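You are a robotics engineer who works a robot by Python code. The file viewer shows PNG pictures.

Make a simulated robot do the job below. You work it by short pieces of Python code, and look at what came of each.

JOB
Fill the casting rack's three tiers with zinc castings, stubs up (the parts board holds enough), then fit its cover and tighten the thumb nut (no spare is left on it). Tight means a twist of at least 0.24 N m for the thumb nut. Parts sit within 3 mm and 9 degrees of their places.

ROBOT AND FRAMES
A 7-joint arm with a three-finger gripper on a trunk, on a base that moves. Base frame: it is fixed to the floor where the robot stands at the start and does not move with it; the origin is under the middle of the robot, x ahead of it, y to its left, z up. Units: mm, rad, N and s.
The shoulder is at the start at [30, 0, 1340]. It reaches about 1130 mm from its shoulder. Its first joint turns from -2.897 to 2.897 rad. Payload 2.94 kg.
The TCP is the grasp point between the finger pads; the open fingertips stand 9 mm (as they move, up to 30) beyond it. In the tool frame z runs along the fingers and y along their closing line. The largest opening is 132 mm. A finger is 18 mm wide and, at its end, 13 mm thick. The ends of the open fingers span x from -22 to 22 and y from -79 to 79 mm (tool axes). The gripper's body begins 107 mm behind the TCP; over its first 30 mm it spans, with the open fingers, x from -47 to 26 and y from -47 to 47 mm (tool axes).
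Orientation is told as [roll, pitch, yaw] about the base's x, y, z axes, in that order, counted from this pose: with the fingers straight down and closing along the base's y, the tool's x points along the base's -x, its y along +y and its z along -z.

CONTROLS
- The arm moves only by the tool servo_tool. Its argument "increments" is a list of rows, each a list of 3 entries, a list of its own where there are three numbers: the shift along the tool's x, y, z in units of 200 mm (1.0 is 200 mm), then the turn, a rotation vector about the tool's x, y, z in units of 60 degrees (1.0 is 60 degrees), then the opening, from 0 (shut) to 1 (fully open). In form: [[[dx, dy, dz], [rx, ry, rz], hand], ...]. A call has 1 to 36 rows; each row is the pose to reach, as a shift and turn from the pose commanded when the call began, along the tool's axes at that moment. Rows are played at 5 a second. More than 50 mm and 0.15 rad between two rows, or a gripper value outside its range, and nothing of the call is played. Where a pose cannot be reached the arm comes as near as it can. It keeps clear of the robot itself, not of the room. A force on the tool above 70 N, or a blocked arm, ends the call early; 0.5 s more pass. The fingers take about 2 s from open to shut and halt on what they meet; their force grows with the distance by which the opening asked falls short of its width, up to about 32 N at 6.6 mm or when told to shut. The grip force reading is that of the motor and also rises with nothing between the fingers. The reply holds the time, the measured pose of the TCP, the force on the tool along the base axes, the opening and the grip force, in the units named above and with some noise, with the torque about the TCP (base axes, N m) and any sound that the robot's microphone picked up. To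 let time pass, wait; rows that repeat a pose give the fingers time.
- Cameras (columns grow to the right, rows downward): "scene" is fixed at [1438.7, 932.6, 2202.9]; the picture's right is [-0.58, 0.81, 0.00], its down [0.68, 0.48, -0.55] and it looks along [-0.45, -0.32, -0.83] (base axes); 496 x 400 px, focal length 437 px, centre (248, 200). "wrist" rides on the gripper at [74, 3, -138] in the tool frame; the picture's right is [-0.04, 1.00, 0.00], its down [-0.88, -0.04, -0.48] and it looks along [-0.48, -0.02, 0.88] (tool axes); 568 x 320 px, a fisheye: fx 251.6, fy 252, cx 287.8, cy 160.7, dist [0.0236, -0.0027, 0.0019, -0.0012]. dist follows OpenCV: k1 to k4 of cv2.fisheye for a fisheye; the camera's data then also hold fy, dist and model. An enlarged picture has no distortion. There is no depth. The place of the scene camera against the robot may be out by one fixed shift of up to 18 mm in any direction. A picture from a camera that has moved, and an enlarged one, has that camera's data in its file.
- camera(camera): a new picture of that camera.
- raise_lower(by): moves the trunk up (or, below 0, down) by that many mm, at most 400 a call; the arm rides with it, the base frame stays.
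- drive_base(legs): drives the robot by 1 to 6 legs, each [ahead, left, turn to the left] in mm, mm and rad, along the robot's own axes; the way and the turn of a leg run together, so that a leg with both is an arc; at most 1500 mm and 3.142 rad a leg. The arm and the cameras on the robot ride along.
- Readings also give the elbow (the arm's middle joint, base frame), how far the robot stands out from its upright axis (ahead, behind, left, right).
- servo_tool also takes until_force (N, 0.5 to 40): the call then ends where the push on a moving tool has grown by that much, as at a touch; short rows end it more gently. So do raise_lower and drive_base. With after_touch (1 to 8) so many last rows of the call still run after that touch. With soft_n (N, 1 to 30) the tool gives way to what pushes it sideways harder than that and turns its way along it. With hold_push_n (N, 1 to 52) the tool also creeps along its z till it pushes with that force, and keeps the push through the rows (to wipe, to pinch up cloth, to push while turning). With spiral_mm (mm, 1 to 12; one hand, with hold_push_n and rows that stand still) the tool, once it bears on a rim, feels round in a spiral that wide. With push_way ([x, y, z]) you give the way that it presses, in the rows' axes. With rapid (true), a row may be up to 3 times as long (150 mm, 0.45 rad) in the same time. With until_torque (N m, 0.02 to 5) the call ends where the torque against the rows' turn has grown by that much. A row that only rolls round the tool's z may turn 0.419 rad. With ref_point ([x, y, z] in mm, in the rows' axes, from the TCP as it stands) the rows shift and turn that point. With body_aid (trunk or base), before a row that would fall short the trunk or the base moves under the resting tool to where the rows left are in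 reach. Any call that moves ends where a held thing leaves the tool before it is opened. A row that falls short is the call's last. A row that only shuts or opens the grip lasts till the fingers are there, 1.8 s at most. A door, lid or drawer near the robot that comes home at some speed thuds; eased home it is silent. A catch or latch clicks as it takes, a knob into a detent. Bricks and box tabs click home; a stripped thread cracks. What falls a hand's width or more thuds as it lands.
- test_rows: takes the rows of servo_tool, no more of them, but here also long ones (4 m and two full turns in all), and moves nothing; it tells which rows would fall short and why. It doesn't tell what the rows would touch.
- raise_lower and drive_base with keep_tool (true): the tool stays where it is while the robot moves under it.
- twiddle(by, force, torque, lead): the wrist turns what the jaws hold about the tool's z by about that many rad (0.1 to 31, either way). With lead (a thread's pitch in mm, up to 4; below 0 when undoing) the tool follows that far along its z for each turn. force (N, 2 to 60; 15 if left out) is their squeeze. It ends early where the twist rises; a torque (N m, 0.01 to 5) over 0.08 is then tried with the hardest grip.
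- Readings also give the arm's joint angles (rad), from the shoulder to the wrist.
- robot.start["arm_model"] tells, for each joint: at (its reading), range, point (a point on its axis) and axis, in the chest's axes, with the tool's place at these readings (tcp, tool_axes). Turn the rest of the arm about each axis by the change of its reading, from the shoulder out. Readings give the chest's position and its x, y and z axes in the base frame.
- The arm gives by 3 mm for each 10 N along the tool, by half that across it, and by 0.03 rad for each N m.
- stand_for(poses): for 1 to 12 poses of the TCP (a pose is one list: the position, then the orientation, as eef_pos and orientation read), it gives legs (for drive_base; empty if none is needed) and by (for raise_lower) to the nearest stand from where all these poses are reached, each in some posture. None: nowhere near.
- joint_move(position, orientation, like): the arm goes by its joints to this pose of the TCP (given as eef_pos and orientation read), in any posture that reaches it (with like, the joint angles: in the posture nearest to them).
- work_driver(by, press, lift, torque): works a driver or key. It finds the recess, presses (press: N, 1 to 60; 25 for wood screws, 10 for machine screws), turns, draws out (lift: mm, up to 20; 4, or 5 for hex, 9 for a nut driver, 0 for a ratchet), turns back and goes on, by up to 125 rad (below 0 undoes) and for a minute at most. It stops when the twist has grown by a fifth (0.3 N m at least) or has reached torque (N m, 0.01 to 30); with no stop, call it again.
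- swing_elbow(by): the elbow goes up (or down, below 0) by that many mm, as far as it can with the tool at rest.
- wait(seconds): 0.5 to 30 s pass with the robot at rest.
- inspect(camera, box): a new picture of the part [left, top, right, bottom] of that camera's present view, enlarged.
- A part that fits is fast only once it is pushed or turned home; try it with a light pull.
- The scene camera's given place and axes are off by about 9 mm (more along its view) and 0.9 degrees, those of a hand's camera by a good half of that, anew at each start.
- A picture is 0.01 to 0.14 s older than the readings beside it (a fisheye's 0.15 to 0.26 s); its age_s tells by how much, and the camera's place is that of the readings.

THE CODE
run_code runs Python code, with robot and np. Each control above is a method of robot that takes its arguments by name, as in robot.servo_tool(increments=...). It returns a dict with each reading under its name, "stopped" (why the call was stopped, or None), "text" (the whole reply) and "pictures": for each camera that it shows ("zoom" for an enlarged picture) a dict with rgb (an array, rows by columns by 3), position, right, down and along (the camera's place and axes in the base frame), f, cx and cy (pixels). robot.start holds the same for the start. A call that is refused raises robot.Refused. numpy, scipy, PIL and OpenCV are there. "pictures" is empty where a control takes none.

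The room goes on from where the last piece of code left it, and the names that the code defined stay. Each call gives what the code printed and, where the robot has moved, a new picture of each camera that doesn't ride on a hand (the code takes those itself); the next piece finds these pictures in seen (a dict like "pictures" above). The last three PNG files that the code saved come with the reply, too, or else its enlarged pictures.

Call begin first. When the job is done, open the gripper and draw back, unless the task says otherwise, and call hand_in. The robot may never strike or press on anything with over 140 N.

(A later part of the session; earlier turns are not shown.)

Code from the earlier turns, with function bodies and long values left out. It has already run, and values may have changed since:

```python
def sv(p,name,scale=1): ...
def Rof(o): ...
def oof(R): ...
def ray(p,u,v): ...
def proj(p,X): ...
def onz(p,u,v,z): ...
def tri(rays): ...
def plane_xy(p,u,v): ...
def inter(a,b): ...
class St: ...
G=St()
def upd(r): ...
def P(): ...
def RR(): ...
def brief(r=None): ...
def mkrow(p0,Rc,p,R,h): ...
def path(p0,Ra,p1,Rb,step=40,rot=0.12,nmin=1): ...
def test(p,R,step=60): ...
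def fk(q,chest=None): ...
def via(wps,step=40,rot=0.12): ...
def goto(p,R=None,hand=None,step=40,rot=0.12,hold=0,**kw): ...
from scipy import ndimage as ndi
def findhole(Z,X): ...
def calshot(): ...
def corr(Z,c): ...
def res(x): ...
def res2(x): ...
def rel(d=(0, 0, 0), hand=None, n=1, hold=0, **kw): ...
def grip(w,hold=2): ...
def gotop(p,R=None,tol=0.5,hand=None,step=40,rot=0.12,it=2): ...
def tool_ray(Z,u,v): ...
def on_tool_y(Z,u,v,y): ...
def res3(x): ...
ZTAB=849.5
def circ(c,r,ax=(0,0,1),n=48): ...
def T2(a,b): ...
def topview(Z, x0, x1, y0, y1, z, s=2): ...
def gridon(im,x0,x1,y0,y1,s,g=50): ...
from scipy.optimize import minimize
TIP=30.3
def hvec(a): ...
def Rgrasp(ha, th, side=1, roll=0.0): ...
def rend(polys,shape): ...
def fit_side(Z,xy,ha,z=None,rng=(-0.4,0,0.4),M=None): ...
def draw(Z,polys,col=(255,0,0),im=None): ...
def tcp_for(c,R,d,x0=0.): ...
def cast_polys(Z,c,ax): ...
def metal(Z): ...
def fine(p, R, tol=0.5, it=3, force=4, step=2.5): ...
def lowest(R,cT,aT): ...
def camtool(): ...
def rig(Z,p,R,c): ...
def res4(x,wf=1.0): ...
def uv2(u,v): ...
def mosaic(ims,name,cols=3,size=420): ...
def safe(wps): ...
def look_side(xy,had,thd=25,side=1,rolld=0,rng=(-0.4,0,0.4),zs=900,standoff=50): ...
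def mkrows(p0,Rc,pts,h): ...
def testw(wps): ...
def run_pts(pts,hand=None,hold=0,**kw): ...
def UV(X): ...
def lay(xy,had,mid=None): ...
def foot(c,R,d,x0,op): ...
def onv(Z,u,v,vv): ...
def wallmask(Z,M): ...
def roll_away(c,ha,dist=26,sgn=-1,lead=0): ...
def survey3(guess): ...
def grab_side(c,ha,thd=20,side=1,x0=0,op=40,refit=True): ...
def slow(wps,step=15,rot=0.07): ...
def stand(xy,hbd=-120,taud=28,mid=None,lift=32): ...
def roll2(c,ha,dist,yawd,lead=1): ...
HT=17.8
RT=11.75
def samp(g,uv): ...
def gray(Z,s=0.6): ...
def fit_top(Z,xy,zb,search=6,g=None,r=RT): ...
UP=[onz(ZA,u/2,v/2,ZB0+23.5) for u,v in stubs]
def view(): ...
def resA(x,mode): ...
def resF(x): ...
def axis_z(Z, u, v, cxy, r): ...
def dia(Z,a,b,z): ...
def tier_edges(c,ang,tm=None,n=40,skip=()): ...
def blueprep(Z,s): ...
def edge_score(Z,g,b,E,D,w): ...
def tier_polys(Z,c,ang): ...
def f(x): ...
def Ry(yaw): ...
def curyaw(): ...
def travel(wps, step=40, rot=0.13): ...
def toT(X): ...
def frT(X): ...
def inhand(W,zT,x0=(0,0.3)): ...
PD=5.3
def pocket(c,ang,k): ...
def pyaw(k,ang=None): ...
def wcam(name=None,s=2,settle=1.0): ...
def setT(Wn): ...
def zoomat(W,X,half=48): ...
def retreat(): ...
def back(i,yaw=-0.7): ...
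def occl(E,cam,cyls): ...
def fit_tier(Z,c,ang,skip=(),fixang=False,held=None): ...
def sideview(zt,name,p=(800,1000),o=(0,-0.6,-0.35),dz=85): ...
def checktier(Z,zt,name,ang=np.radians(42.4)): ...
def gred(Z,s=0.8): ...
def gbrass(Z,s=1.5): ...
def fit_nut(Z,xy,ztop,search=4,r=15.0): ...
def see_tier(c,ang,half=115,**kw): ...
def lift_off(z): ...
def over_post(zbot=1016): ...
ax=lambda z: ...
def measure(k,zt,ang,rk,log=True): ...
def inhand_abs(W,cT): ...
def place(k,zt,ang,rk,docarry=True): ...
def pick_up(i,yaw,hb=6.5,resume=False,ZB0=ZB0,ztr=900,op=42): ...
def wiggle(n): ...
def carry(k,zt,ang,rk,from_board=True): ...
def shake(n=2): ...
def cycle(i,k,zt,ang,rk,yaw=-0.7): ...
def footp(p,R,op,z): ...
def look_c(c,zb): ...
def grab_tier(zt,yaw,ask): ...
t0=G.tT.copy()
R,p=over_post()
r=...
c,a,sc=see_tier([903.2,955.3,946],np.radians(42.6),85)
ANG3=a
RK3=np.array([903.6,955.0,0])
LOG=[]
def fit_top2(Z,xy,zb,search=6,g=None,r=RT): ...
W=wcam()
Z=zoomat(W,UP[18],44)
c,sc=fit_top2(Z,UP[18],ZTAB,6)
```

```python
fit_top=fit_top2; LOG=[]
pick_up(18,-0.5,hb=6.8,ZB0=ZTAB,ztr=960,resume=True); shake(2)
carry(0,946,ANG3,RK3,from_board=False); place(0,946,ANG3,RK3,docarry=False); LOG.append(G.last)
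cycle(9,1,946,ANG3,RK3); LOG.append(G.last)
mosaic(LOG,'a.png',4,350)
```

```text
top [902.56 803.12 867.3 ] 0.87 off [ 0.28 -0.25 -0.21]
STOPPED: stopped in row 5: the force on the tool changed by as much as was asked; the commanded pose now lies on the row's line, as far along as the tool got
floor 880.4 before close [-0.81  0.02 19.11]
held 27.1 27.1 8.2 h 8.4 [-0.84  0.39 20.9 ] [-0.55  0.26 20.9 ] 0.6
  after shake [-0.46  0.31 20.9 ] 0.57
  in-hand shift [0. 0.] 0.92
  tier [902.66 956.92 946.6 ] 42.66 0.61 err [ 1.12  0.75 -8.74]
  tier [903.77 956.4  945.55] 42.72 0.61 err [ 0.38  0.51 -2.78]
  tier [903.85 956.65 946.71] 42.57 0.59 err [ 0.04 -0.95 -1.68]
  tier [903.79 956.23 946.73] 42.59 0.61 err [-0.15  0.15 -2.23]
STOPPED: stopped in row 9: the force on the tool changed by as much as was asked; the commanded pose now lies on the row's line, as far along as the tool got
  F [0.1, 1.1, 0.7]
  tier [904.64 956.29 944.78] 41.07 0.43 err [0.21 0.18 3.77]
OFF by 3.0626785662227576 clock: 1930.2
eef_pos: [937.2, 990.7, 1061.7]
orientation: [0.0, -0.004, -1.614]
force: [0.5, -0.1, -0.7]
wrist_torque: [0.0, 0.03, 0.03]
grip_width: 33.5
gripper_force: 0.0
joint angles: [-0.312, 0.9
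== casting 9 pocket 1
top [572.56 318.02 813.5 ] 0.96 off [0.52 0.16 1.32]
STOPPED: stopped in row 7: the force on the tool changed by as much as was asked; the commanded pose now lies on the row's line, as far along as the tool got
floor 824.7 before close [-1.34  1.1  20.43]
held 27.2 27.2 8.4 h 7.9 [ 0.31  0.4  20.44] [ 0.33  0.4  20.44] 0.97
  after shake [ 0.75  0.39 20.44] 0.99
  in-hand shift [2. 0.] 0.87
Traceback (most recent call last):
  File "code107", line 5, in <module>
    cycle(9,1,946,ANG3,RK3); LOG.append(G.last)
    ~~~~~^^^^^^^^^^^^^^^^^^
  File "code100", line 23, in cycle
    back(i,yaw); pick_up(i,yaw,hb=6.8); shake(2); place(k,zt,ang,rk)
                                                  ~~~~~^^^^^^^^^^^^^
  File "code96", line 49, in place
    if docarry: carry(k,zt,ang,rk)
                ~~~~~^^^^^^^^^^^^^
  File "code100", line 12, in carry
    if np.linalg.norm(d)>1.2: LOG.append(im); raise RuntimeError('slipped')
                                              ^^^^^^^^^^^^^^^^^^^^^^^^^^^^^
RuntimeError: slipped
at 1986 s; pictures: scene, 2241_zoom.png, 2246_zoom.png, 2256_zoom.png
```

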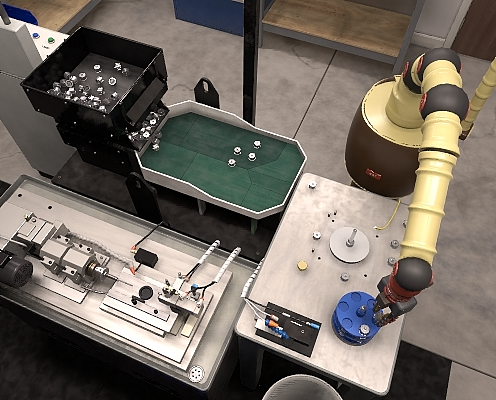

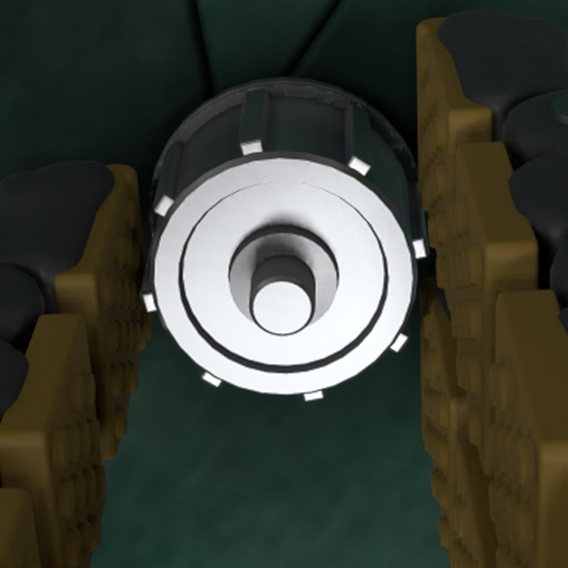

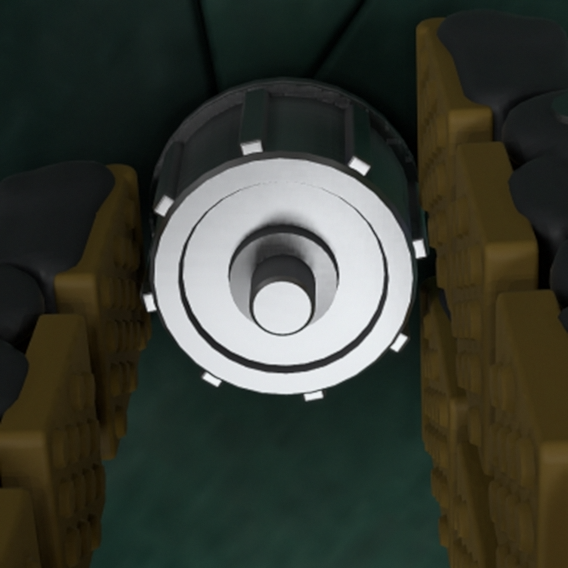

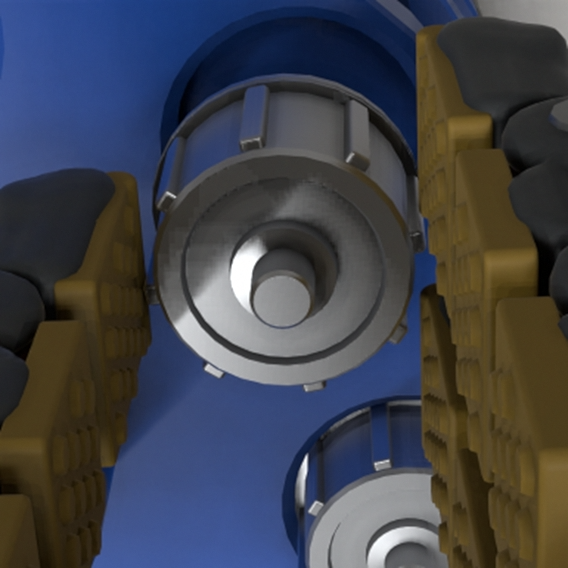

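```python
def refit_depth():
    W=wcam(); Z=zoomat(W,frT(G.cT),40); g=ndi.gaussian_filter(np.log(Z['rgb'].astype(np.float32)+8),(1.0,1.0,0)); w=0.25
    rings=[(0,RT,48),(-6,2.6,16),(0,9.4,32)]
    I=np.vstack([circ([0,0,-dz],r-w,n=n) for dz,r,n in rings]); O=np.vstack([circ([0,0,-dz],r+w,n=n) for dz,r,n in rings])
    def f(x):
        c=frT(x); ui,uo=proj(Z,I+c),proj(Z,O+c)
        return -np.tanh(np.maximum(np.abs(samp(g[...,0],ui)-samp(g[...,0],uo)),np.abs(samp(g[...,2],ui)-samp(g[...,2],uo)))/0.4).mean()
    out=[]
    for dz in np.arange(0,8.1,1):
        out.append(min([(f((a,b,G.cT[2]+dz)),a,b,G.cT[2]+dz) for a in np.arange(-3,4,0.15) for b in np.arange(-0.4,1.1,0.15)]))
    print(np.array(out)); return np.array(min(out)[1:]),Z
c,Z=refit_depth()
G.cT=np.array([0.5,0.35,24.0]); G.zT=24.0
LOG=[draw(Z,[proj(Z,circ(frT(G.cT),RT))])]
pc=pocket(np.array([*RK3[:2],946]),ANG3,1)
gotop([pc[0],pc[1],946+G.cT[2]+HT+9],Ry(pyaw(1)),tol=1,it=1)
place(1,946,ANG3,RK3,docarry=False); LOG.append(G.last)
mosaic(LOG,'a.png',3,450)
```

```text
[[-0.7   2.1   0.5  20.44]
 [-0.69  1.65  0.5  21.44]
 [-0.69  0.9   0.2  22.44]
 [-0.7   0.3   0.35 23.44]
 [-0.7  -0.15  0.35 24.44]
 [-0.69 -0.45  0.35 25.44]
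 [-0.65 -0.9   0.35 26.44]
 [-0.59 -1.5   0.35 27.44]
 [-0.53 -2.1   0.35 28.44]]
  tier [900.93 955.18 946.62] 40.51 0.64 err [ 2.11 -0.68 -7.84]
  tier [901.3  955.89 945.83] 40.4 0.65 err [ 0.01 -0.57 -2.63]
  F [-0.6, -0.3, 2.4]
  tier [903.06 955.83 946.05] 39.62 0.61 err [0.67 0.39 5.88]
at 2000 s; pictures: scene, a.png
```

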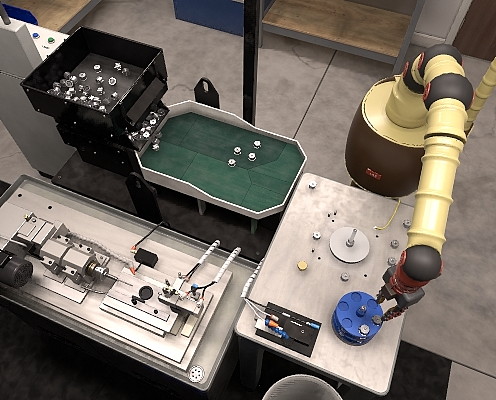

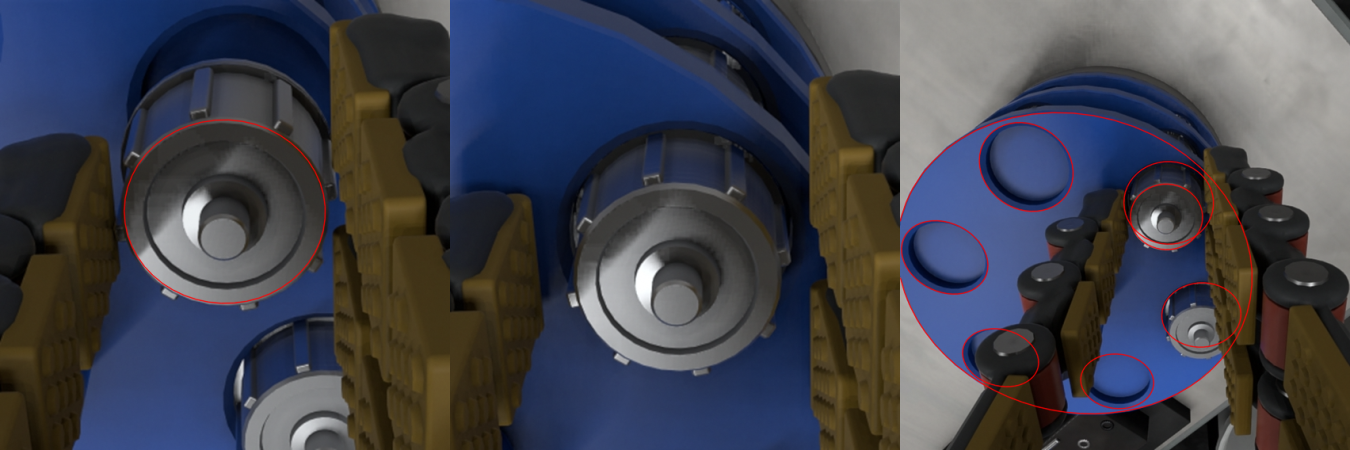

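```python
def place(k,zt,ang,rk,docarry=True):
    if docarry: carry(k,zt,ang,rk)
    if not 24<G.r['grip_width']<29: raise RuntimeError('grip')
    e,sc,c,a=measure(k,zt,ang,rk,log=False)
    if sc<0.35 or np.hypot(e[0],e[1])>6 or abs(a-ang)>0.05: LOG.append(G.last); raise RuntimeError('tier fit')
    for j in range(4):
        r=rel([e[0],e[1],min(e[2]+2.2,1.0)],n=3 if j==0 else 1,hold=1,until_force=3)
        if r.get('stopped'): raise RuntimeError('early touch')
        e,sc,c,a=measure(k,zt,a,rk,log=False)
        if np.hypot(e[0],e[1])<0.6: break
    if np.hypot(e[0],e[1])>1.2: LOG.append(G.last); raise RuntimeError('not aligned')
    for j in range(2):
        r=rel([e[0]*0.7,e[1]*0.7,e[2]-min(PD,G.hgrip)+0.3],n=6,hold=1,until_force=4); print('  F',G.r['force'])
        e,sc,c,a=measure(k,zt,a,rk,log=False)
        if e[2]>2.8: break
    if e[2]<2.2: LOG.append(G.last); raise RuntimeError('not seated')
    if abs(np.degrees(a)-42.4)>1.5:
        d=pocket(c,np.radians(42.4),k)-pocket(c,a,k); rel([d[0],d[1],0],n=4,hold=1,until_force=4); e,sc,c,a=measure(k,zt,(a+np.radians(42.4))/2,rk,log=False)
    G.ang=a
    grip(34,4)
    W=wcam(); Z=zoomat(W,frT(G.cT+[0,0,12]),40); LOG.append(Z['rgb'])
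    retreat()
def cycle(i,k,zt,ang,rk,yaw=-0.7):
    print('== casting',i,'pocket',k)
    back(i,yaw); pick_up(i,yaw,hb=4.3); G.hgrip=G.zT+HT-TIP; shake(1); place(k,zt,ang,rk)
LOG=[]; G.ang=np.radians(40.0)
cycle(8,2,946,G.ang,RK3); LOG.append(G.last)
cycle(11,3,946,G.ang,RK3); LOG.append(G.last)
mosaic(LOG,'a.png',4,350)
```

```text
== casting 8 pocket 2
top [508.73 297.63 813.5 ] 0.95 off [0.28 0.7  0.01]
STOPPED: stopped in row 7: the force on the tool changed by as much as was asked; the commanded pose now lies on the row's line, as far along as the tool got
floor 825.0 before close [-0.25  0.08 17.5 ]
held 27.2 27.2 6.4 h 5.2 [-0.56  0.36 17.7 ] [-0.56  0.36 17.71] 0.98
  after shake [-0.56  0.35 17.7 ] 0.97
  in-hand shift [-0.25  0.  ] 0.79
  tier [902.55 953.91 946.14] 39.88 0.58 err [-1.79  0.08 -8.58]
  tier [903.27 953.61 946.33] 39.86 0.56 err [ 0.39 -0.53 -3.17]
  tier [904.19 953.26 947.39] 39.88 0.53 err [ 0.04 -0.05 -1.83]
  F [-1.3, 0.3, 0.5]
  tier [902.7  954.72 945.96] 38.64 0.51 err [0.35 0.7  3.96]
  tier [903.37 954.09 946.86] 42.97 0.49 err [0.15 0.64 4.41]
== casting 11 pocket 3
top [581.62 250.26 813.5 ] 0.95 off [ 1.42 -0.37  1.97]
STOPPED: stopped in row 9: the force on the tool changed by as much as was asked; the commanded pose now lies on the row's line, as far along as the tool got
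floor 826.0 before close [ 0.3  -1.84 16.86]
held 26.9 26.9 9.0 h 4.8 [ 0.05  0.51 17.27] [ 0.08  0.54 17.27] 0.95
  after shake [ 0.07  0.53 17.27] 0.95
  in-hand shift [-0.25  0.  ] 0.96
  tier [904.25 954.43 945.36] 43.01 0.65 err [ 1.48  0.59 -8.69]
  tier [905.1  953.61 946.91] 43.03 0.54 err [-0.11  0.12 -0.74]
STOPPED: stopped in row 5: the force on the tool changed by as much as was asked; the commanded pose now lies on the row's line, as far along as the tool got
  F [-1.7, -1.8, 1.1]
  tier [905.2  954.1  946.17] 42.19 0.56 err [0.39 0.72 0.65]
STOPPED: stopped in row 7: the force on the tool changed by as much as was asked; the commanded pose now lies on the row's line, as far along as the tool got
  F [-3.2, -2.6, 1.7]
  tier [905.53 953.17 945.68] 42.59 0.53 err [0.45 0.67 0.22]
Traceback (most recent call last):
  File "code109", line 29, in <module>
    cycle(11,3,946,G.ang,RK3); LOG.append(G.last)
    ~~~~~^^^^^^^^^^^^^^^^^^^^
  File "code109", line 26, in cycle
    back(i,yaw); pick_up(i,yaw,hb=4.3); G.hgrip=G.zT+HT-TIP; shake(1); place(k,zt,ang,rk)
                                                                       ~~~~~^^^^^^^^^^^^^
  File "code109", line 17, in place
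    if e[2]<2.2: LOG.append(G.last); raise RuntimeError('not seated')
                                     ^^^^^^^^^^^^^^^^^^^^^^^^^^^^^^^^
RuntimeError: not seated
at 2125 s; pictures: scene, 2404_zoom.png, 2408_zoom.png, 2412_zoom.png
```

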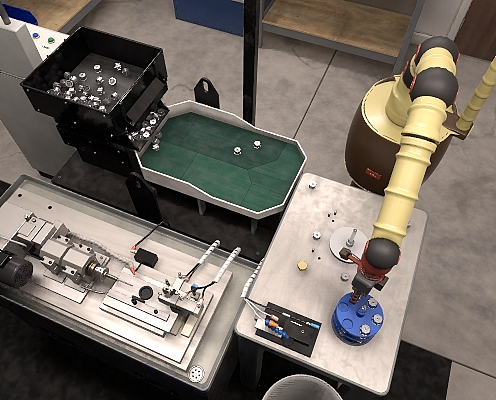

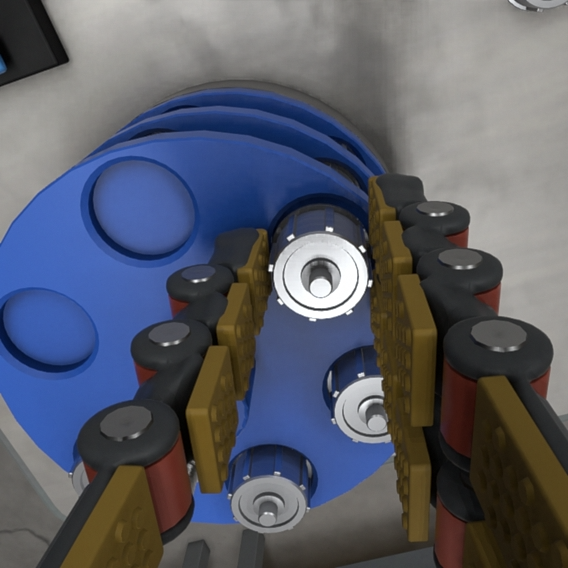

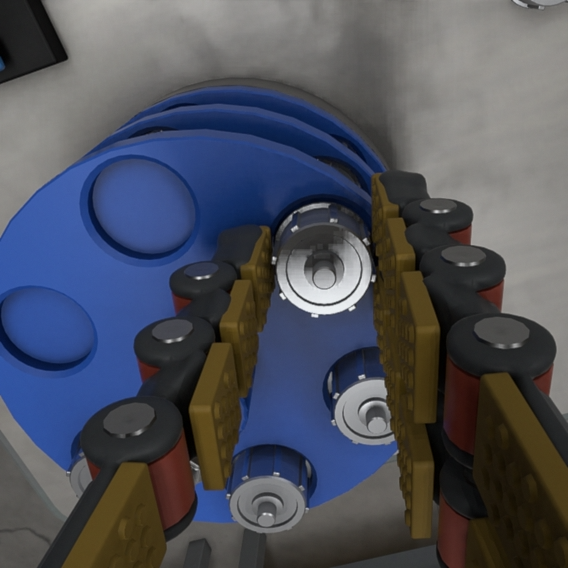

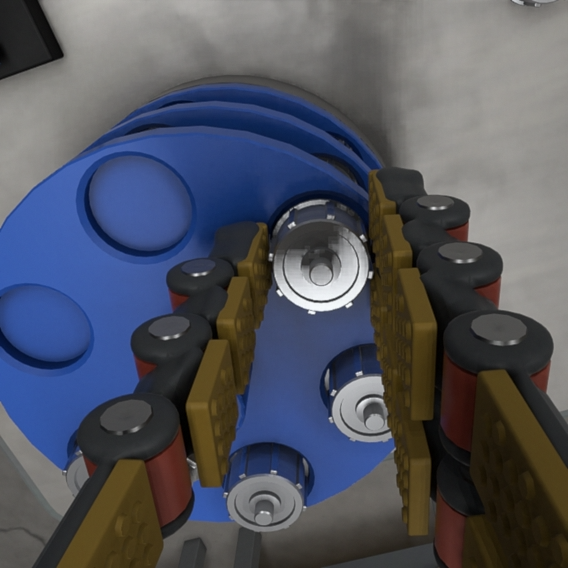

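```python
L1=LOG; LOG=[]
W=wcam(); Z=zoomat(W,frT(G.cT+[0,0,10]),36); LOG.append(Z['rgb'])
rel([0,0,3.5],n=2,hold=1); brief()
W=wcam(); Z=zoomat(W,frT(G.cT+[0,0,10]),36); ZI=Z
sv(Z,'b.png',2); mosaic(LOG,'a.png',1,900)
```

```text
t 2126.9 p [871.3, 920.3, 983.7] o [0.006, 0.005, 1.523] F [0.9, -0.4, -0.7] T [0.03, -0.01, 0.01] w 26.9 gf 8.9 q [-0.25, 0.688, 0.4, 1.087, -0.003, 0.967, -1.274]
at 2128 s; pictures: scene, b.png, a.png
```

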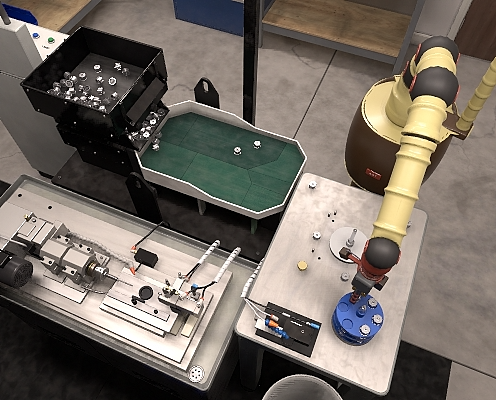

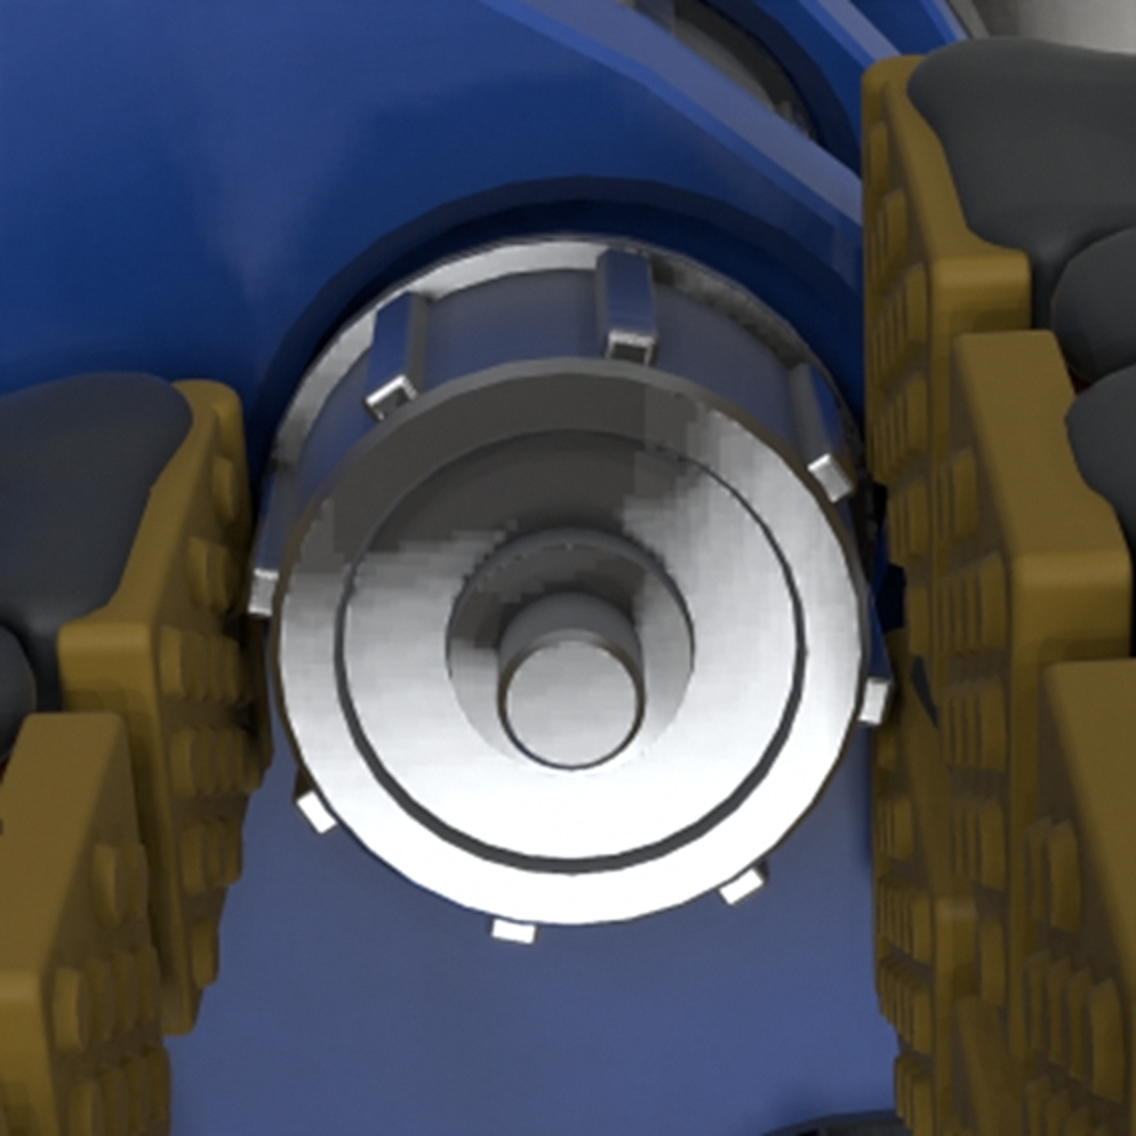

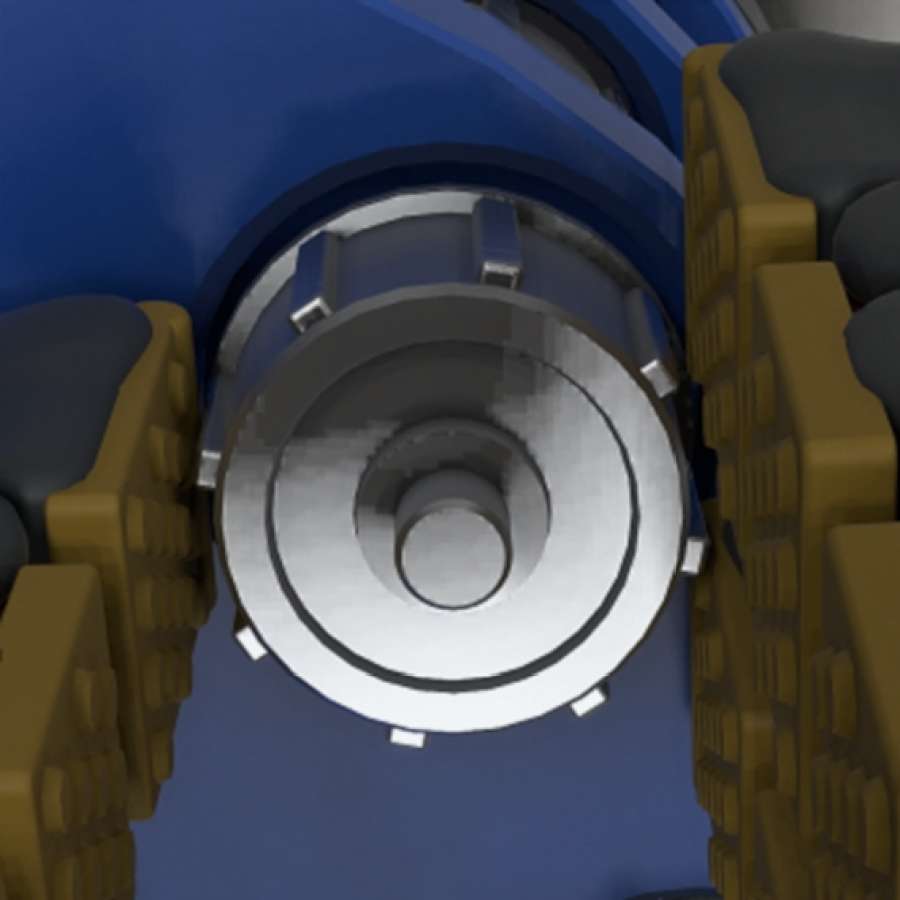

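```python
print({k:(np.round(v,2) if isinstance(v,(np.ndarray,float)) else v) for k,v in vars(G).items() if not isinstance(v,dict)} if hasattr(G,'__dict__') else G)
W=wcam('a.png')
print(P())
```

```text
{'hand': np.float64(0.19), 'off': array([ 1.45, -0.62,  0.39]), 'Pt': array([869.75, 920.82, 983.41]), 'Rt': array([[-0.05, -1.  , -0.01],
       [-1.  ,  0.05, -0.  ],
       [ 0.  ,  0.01, -1.  ]]), 'cT': array([ 0.08,  0.54, 17.27]), 'aT': array([-0.94, -0.  , -0.34]), 'side': 1, 'zT': np.float64(17.27), 'last': array([[[ 32,  32,  33],
        [ 31,  32,  32],
        [ 33,  33,  33],
        ...,
        [125, 123, 119],
        [131, 129, 125],
        [129, 127, 123]],

       [[ 32,  32,  33],
        [ 32,  32,  33],
        [ 34,  34,  33],
        ...,
        [129, 126, 122],
        [127, 124, 121],
        [124, 122, 118]],

       [[ 31,  31,  32],
        [ 32,  32,  32],
        [ 34,  34,  34],
        ...,
        [128, 124, 120],
        [128, 124, 120],
        [124, 122, 117]],

       ...,

       [[ 90,  88,  84],
        [ 88,  86,  83],
        [ 88,  85,  82],
        ...,
        [ 40,  30,  11],
        [ 39,  30,  11],
        [ 38,  30,  11]],

       [[ 88,  86,  83],
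        [ 87,  86,  82],
        [ 88,  86,  82],
        ...,
        [ 40,  31,  12],
        [ 38,  28,  10],
        [ 37,  30,  11]],

       [[ 89,  87,  85],
        [ 89,  87,  84],
        [ 88,  86,  81],
        ...,
        [ 38,  29,  11],
        [ 39,  30,  13],
        [ 38,  30,  13]]], shape=(568, 568, 3), dtype=uint8), 'tT': array([ 0.12,  0.73, 33.75]), 'aRel': np.float64(0.51), 'thick': 8, 'ang': np.float64(0.75), 'hgrip': np.float64(4.77)}
[871.2 920.2 983.8]
at 2129 s; pictures: scene, a.png
```

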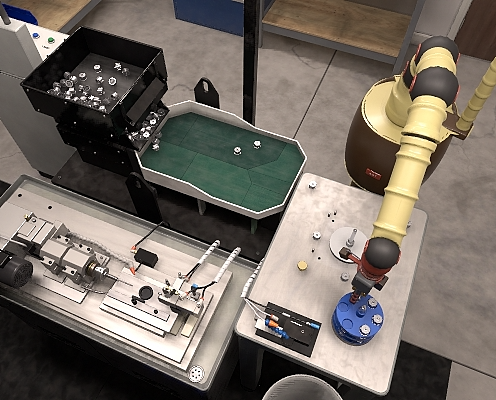

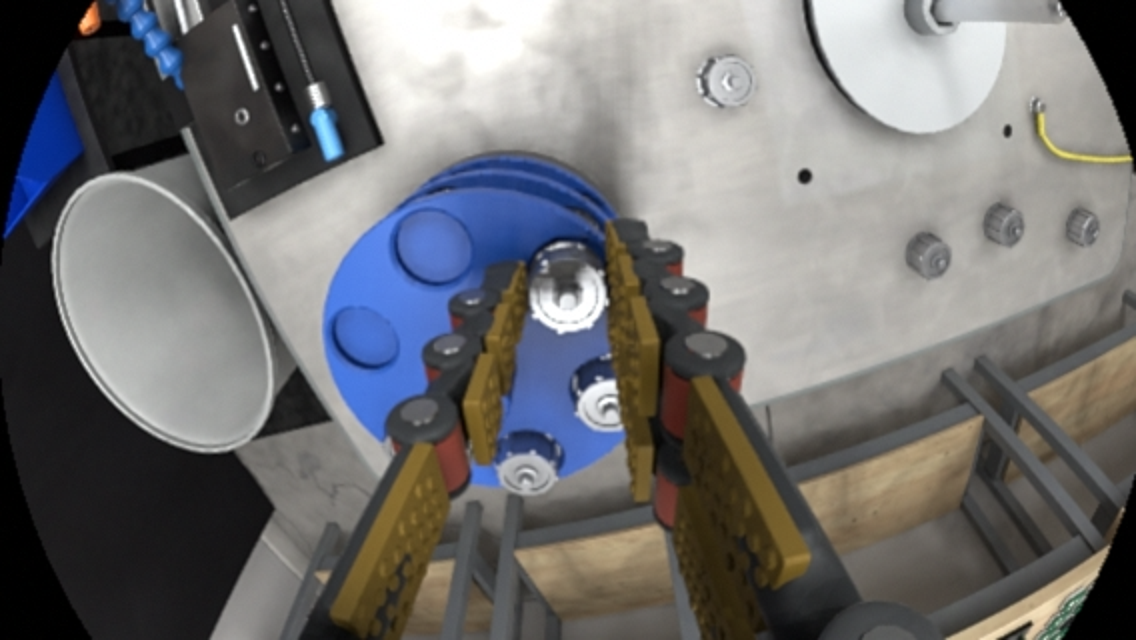

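```python
Z=zoomat(W,frT(G.cT+[0,0,10]),36); sv(Z,'b.png',2)
```

```text
at 2129 s; pictures: b.png
```

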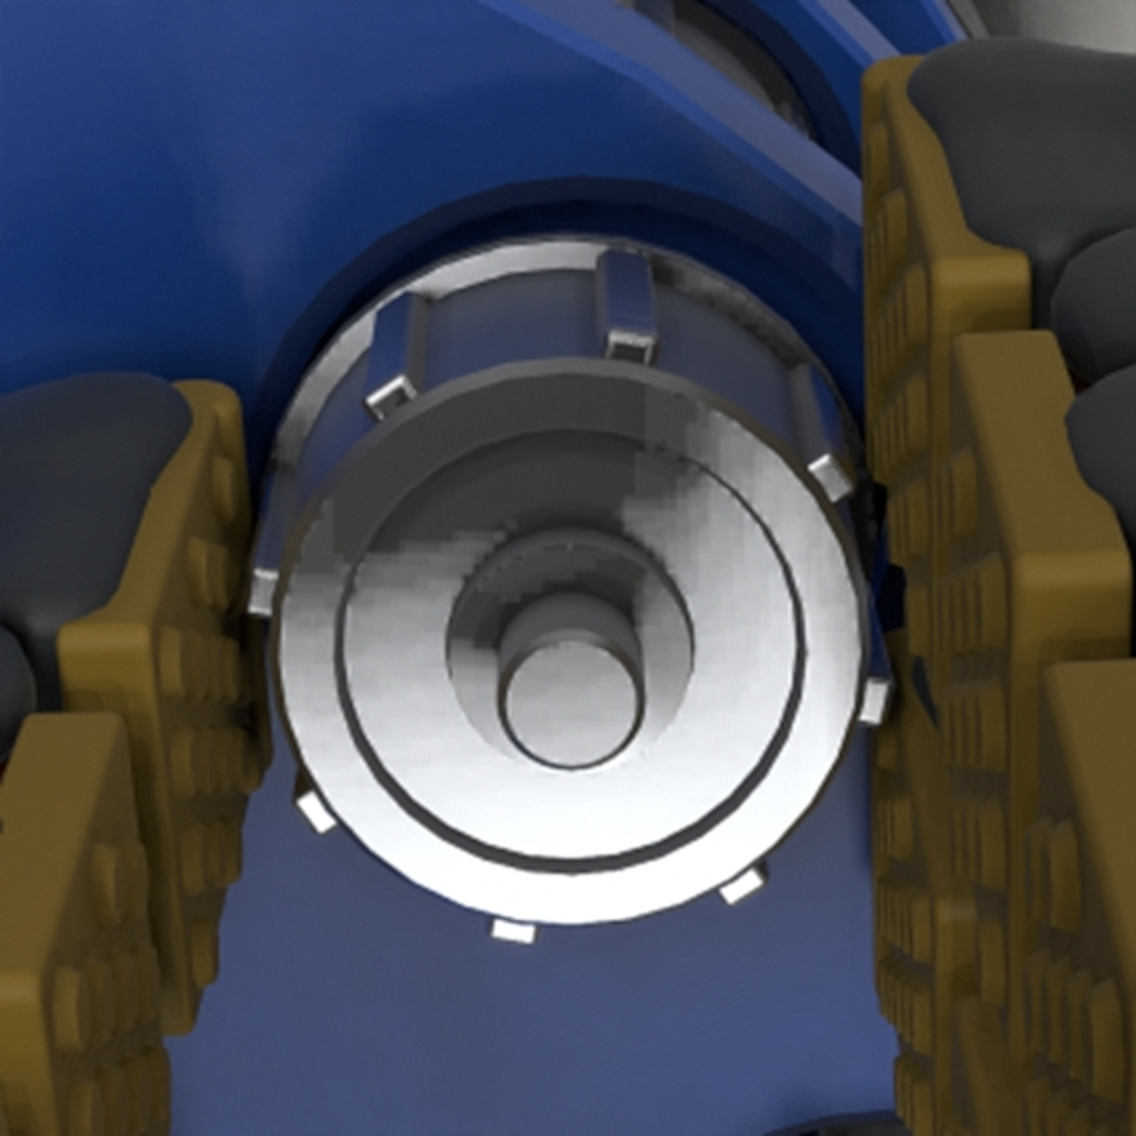

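```python
from scipy.optimize import least_squares
pts={(RT,0):[(277,650),(862,650),(570,924),(570,370),(363,852),(778,850)],(2.6,5.9):[(505,703),(638,703),(570,642),(570,766)],(13.5,-15.8):[(570,237),(400,280),(750,285)]}
def model(x):
    c=frT([x[0],x[1],17.3]); ax=G.Rt@np.array([np.sin(x[2]),np.sin(x[3]),-np.cos(x[2])*np.cos(x[3])]); return c,ax
def res(x):
    c,ax=model(x); o=[]
    for (r,h),L in pts.items():
        uv=proj(Z,circ(c+ax*h,r,ax,n=720))*2
        for q in L: o.append(np.min(np.linalg.norm(uv-np.array(q),axis=1)))
    return o
s=least_squares(res,[0.5,0.5,0.1,0],diff_step=None,x_scale=[1,1,0.05,0.05]); print(s.x,np.degrees(s.x[2:]),np.round(s.fun,1))
c,ax=model(s.x); cbT=toT(c-ax*HT); print('bottom T',cbT)
sv(draw(Z,[proj(Z,circ(c+ax*h,r,ax)) for (r,h) in pts]),'b.png',2)
e,sc,ct,a=measure(3,946,G.ang,RK3,log=False); print('err of real bottom',pocket(ct,a,3)-frT(cbT), G.Rt.T@(pocket(ct,a,3)-frT(cbT)))
from PIL import Image
Image.fromarray(G.last).resize((1136,1136)).save('c.png')
```

```text
[1.15 0.58 0.11 0.01] [6.32 0.6 ] [0.8 1.5 1.6 0.3 6.  4.6 2.1 0.8 0.2 2.3 2.9 2.9 3.9]
bottom T [-0.8   0.4  34.99]
  tier [905.01 955.09 945.97] 42.29 0.58 err [-0.34  1.18 -2.27]
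err of real bottom [-0.53  0.3  -2.35] [-0.29  0.52  2.35]
at 2130 s; pictures: scene, b.png, c.png
```

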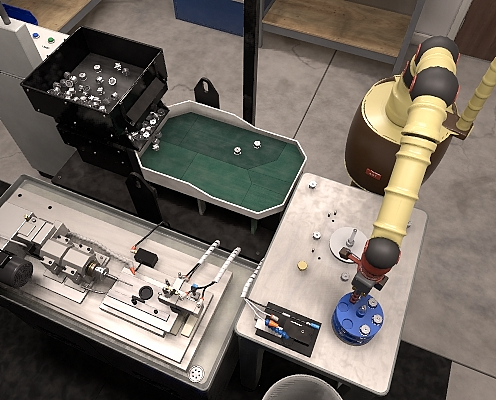

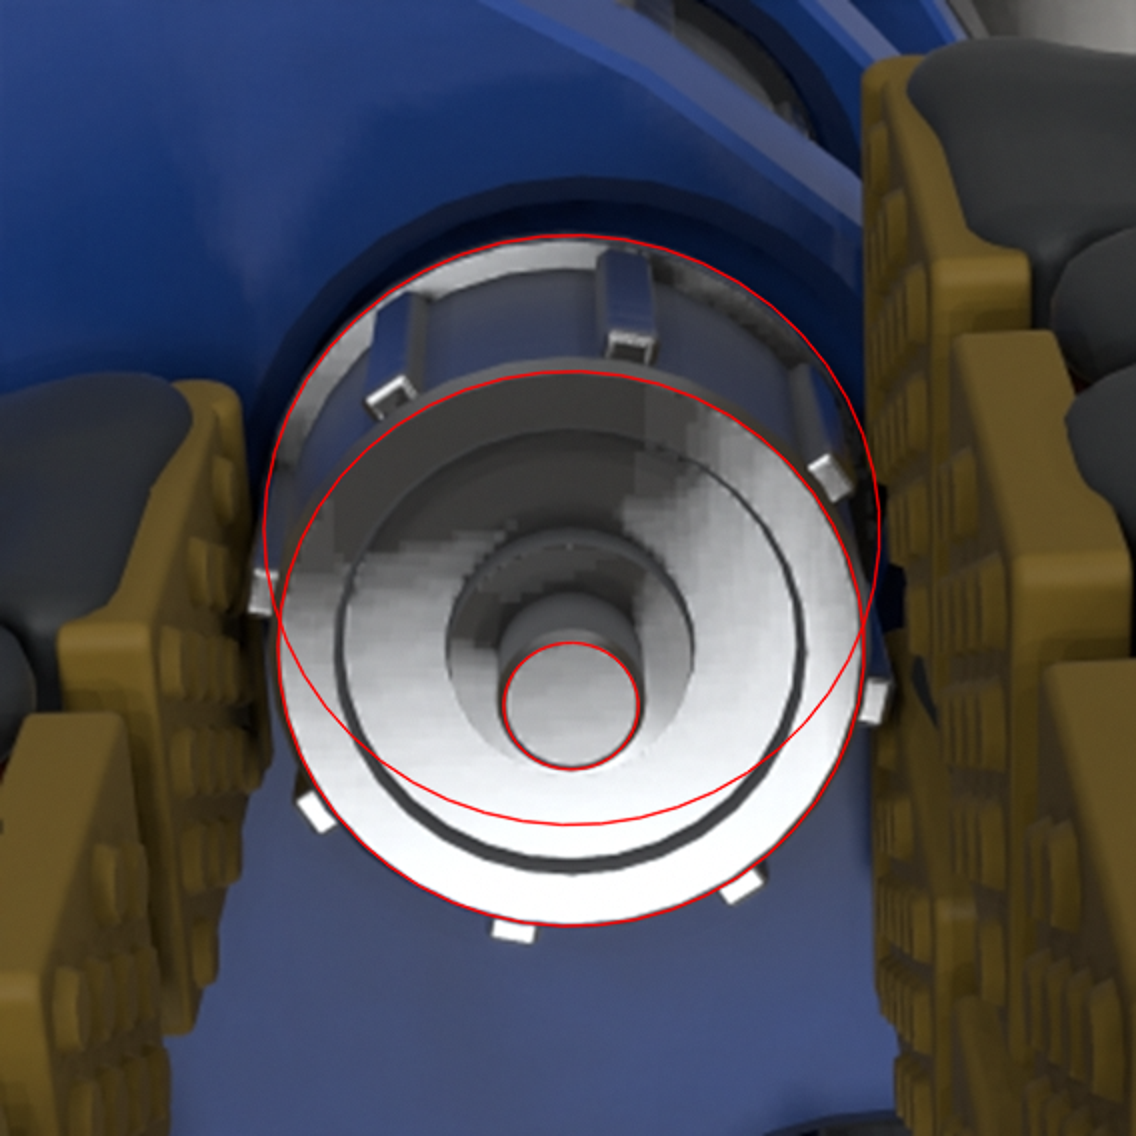

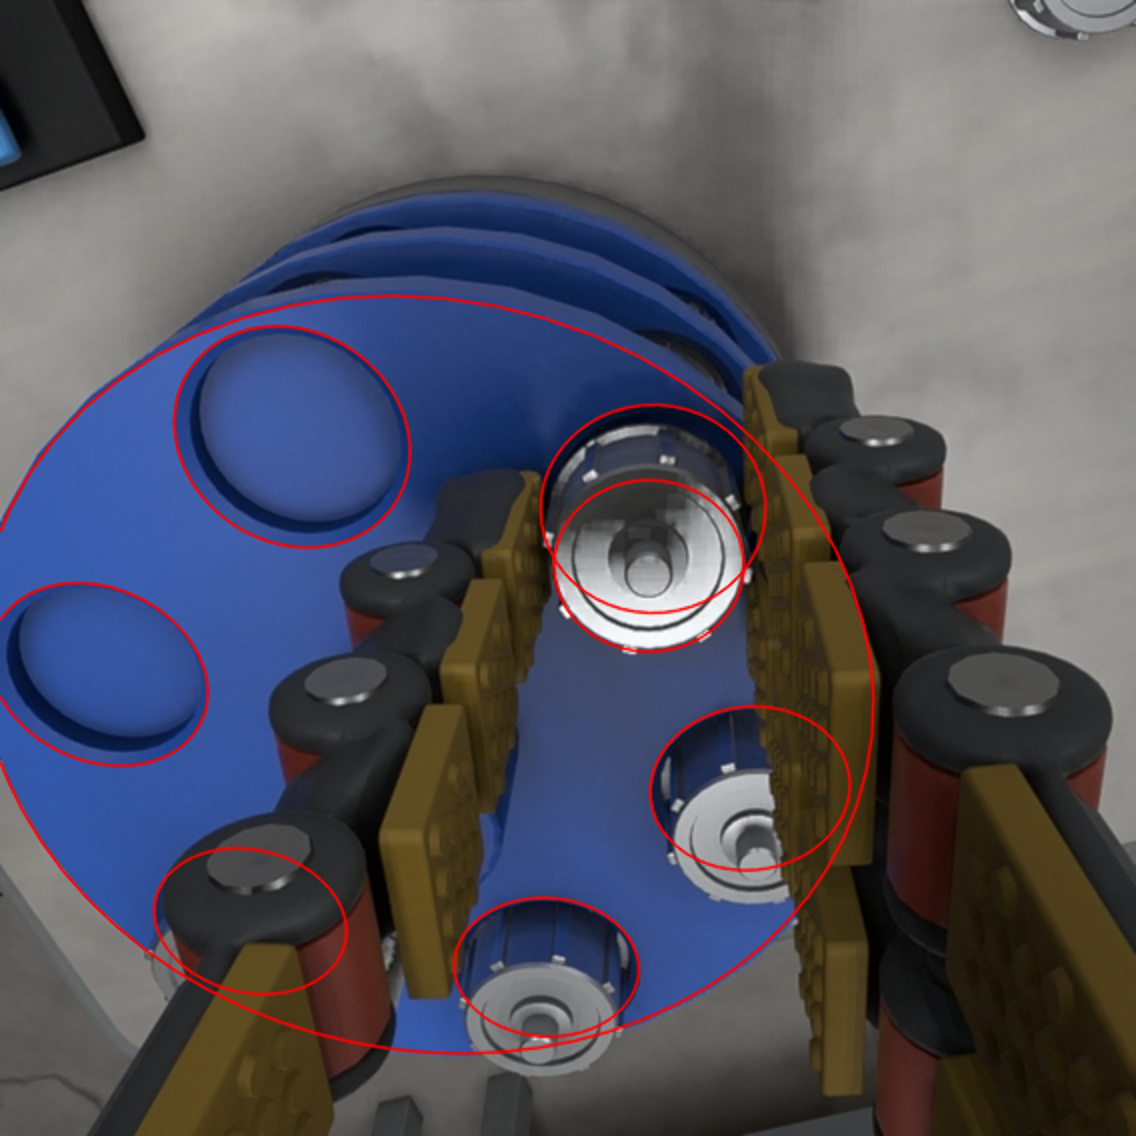

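```python
d=G.Rt@np.array([0.6,0.5,0]); rel(d,n=1,hold=1)
G.cT=cbT-np.array([0,0,HT])
e,sc,ct,a=measure(3,946,a,RK3,log=False); eT=G.Rt.T@e; print('eT',eT)
r=rel(G.Rt@np.array([eT[0]+0.7,eT[1],0])+[0,0,e[2]-3.6],n=7,hold=1,until_force=3); print(G.r['force'])
e,sc,ct,a=measure(3,946,a,RK3,log=False); print('eT',G.Rt.T@e,G.r['force'],G.r['grip_width'])
W=wcam(); Z=zoomat(W,frT(G.cT+[0,0,10]),36); sv(Z,'b.png',2)
```

```text
tier [906.15 954.82 945.73] 42.25 0.58 err [ 0.61  1.14 -3.41]
eT [-1.19 -0.59  3.4 ]
STOPPED: stopped in row 8: the force on the tool changed by as much as was asked; the commanded pose now lies on the row's line, as far along as the tool got
[0.2, -0.1, 0.9]
  tier [904.71 953.67 947.78] 42.14 0.49 err [0.06 0.08 4.07]
eT [-0.07 -0.03 -4.07] [0.1, 0.1, 0.8] 26.9
at 2136 s; pictures: scene, b.png
```

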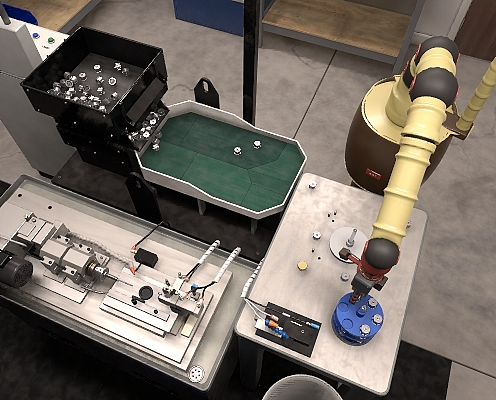

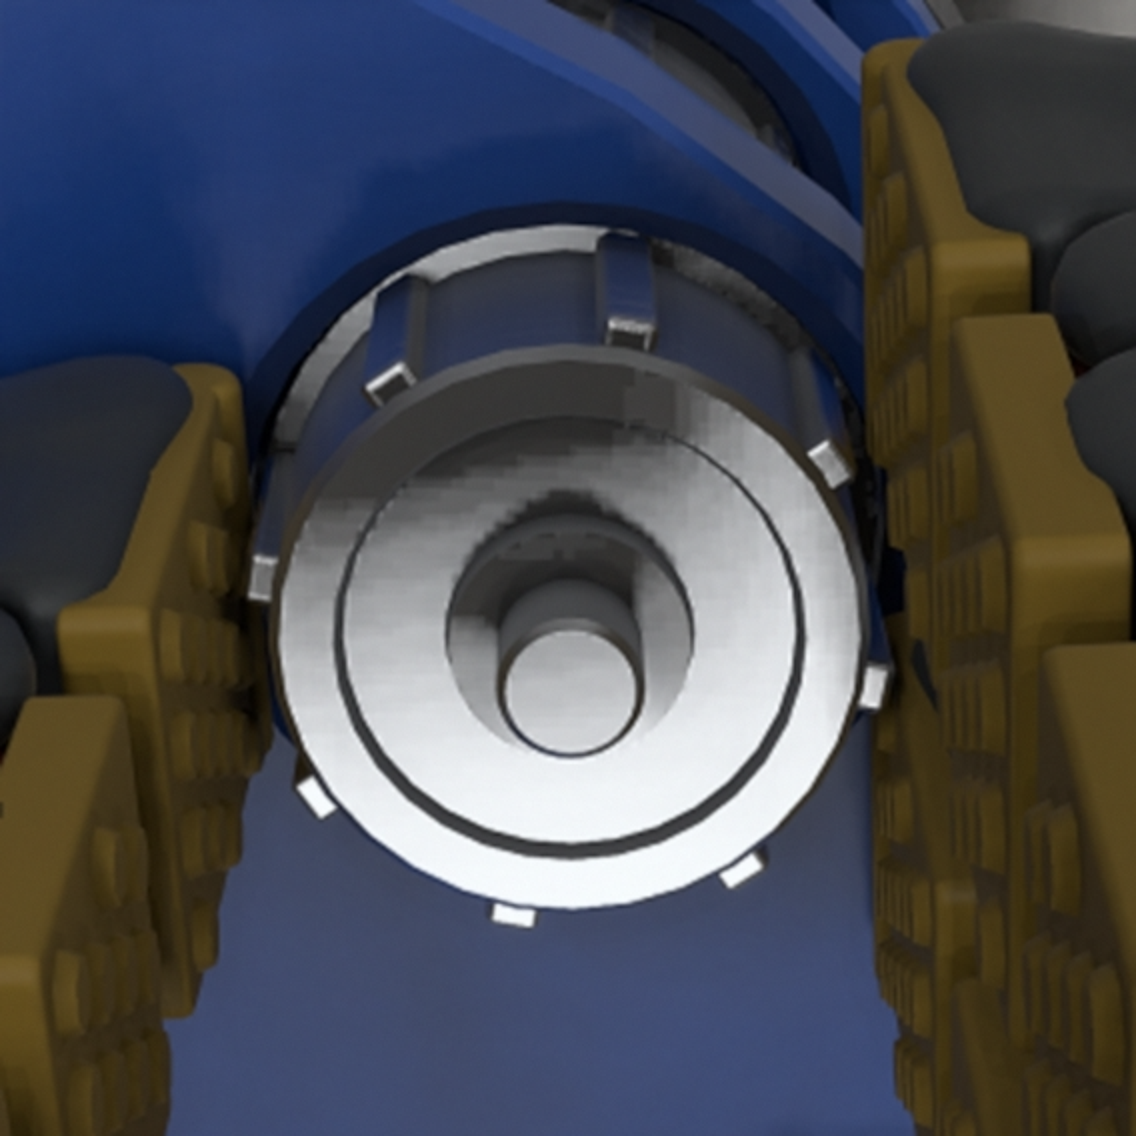

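```python
grip(34,4); W=wcam(); Z=zoomat(W,frT(G.cT+[0,0,10]),36); sv(Z,'b.png',2); G.ang=a
c1,sc=fit_top(Z,frT(G.cT),ct[2]-PD,4); print(c1,sc,pocket(ct,a,3))
```

```text
[868.91 920.49 960.28] 0.9720869064331055 [868.15 920.59 947.78]
at 2138 s; pictures: scene, b.png
```

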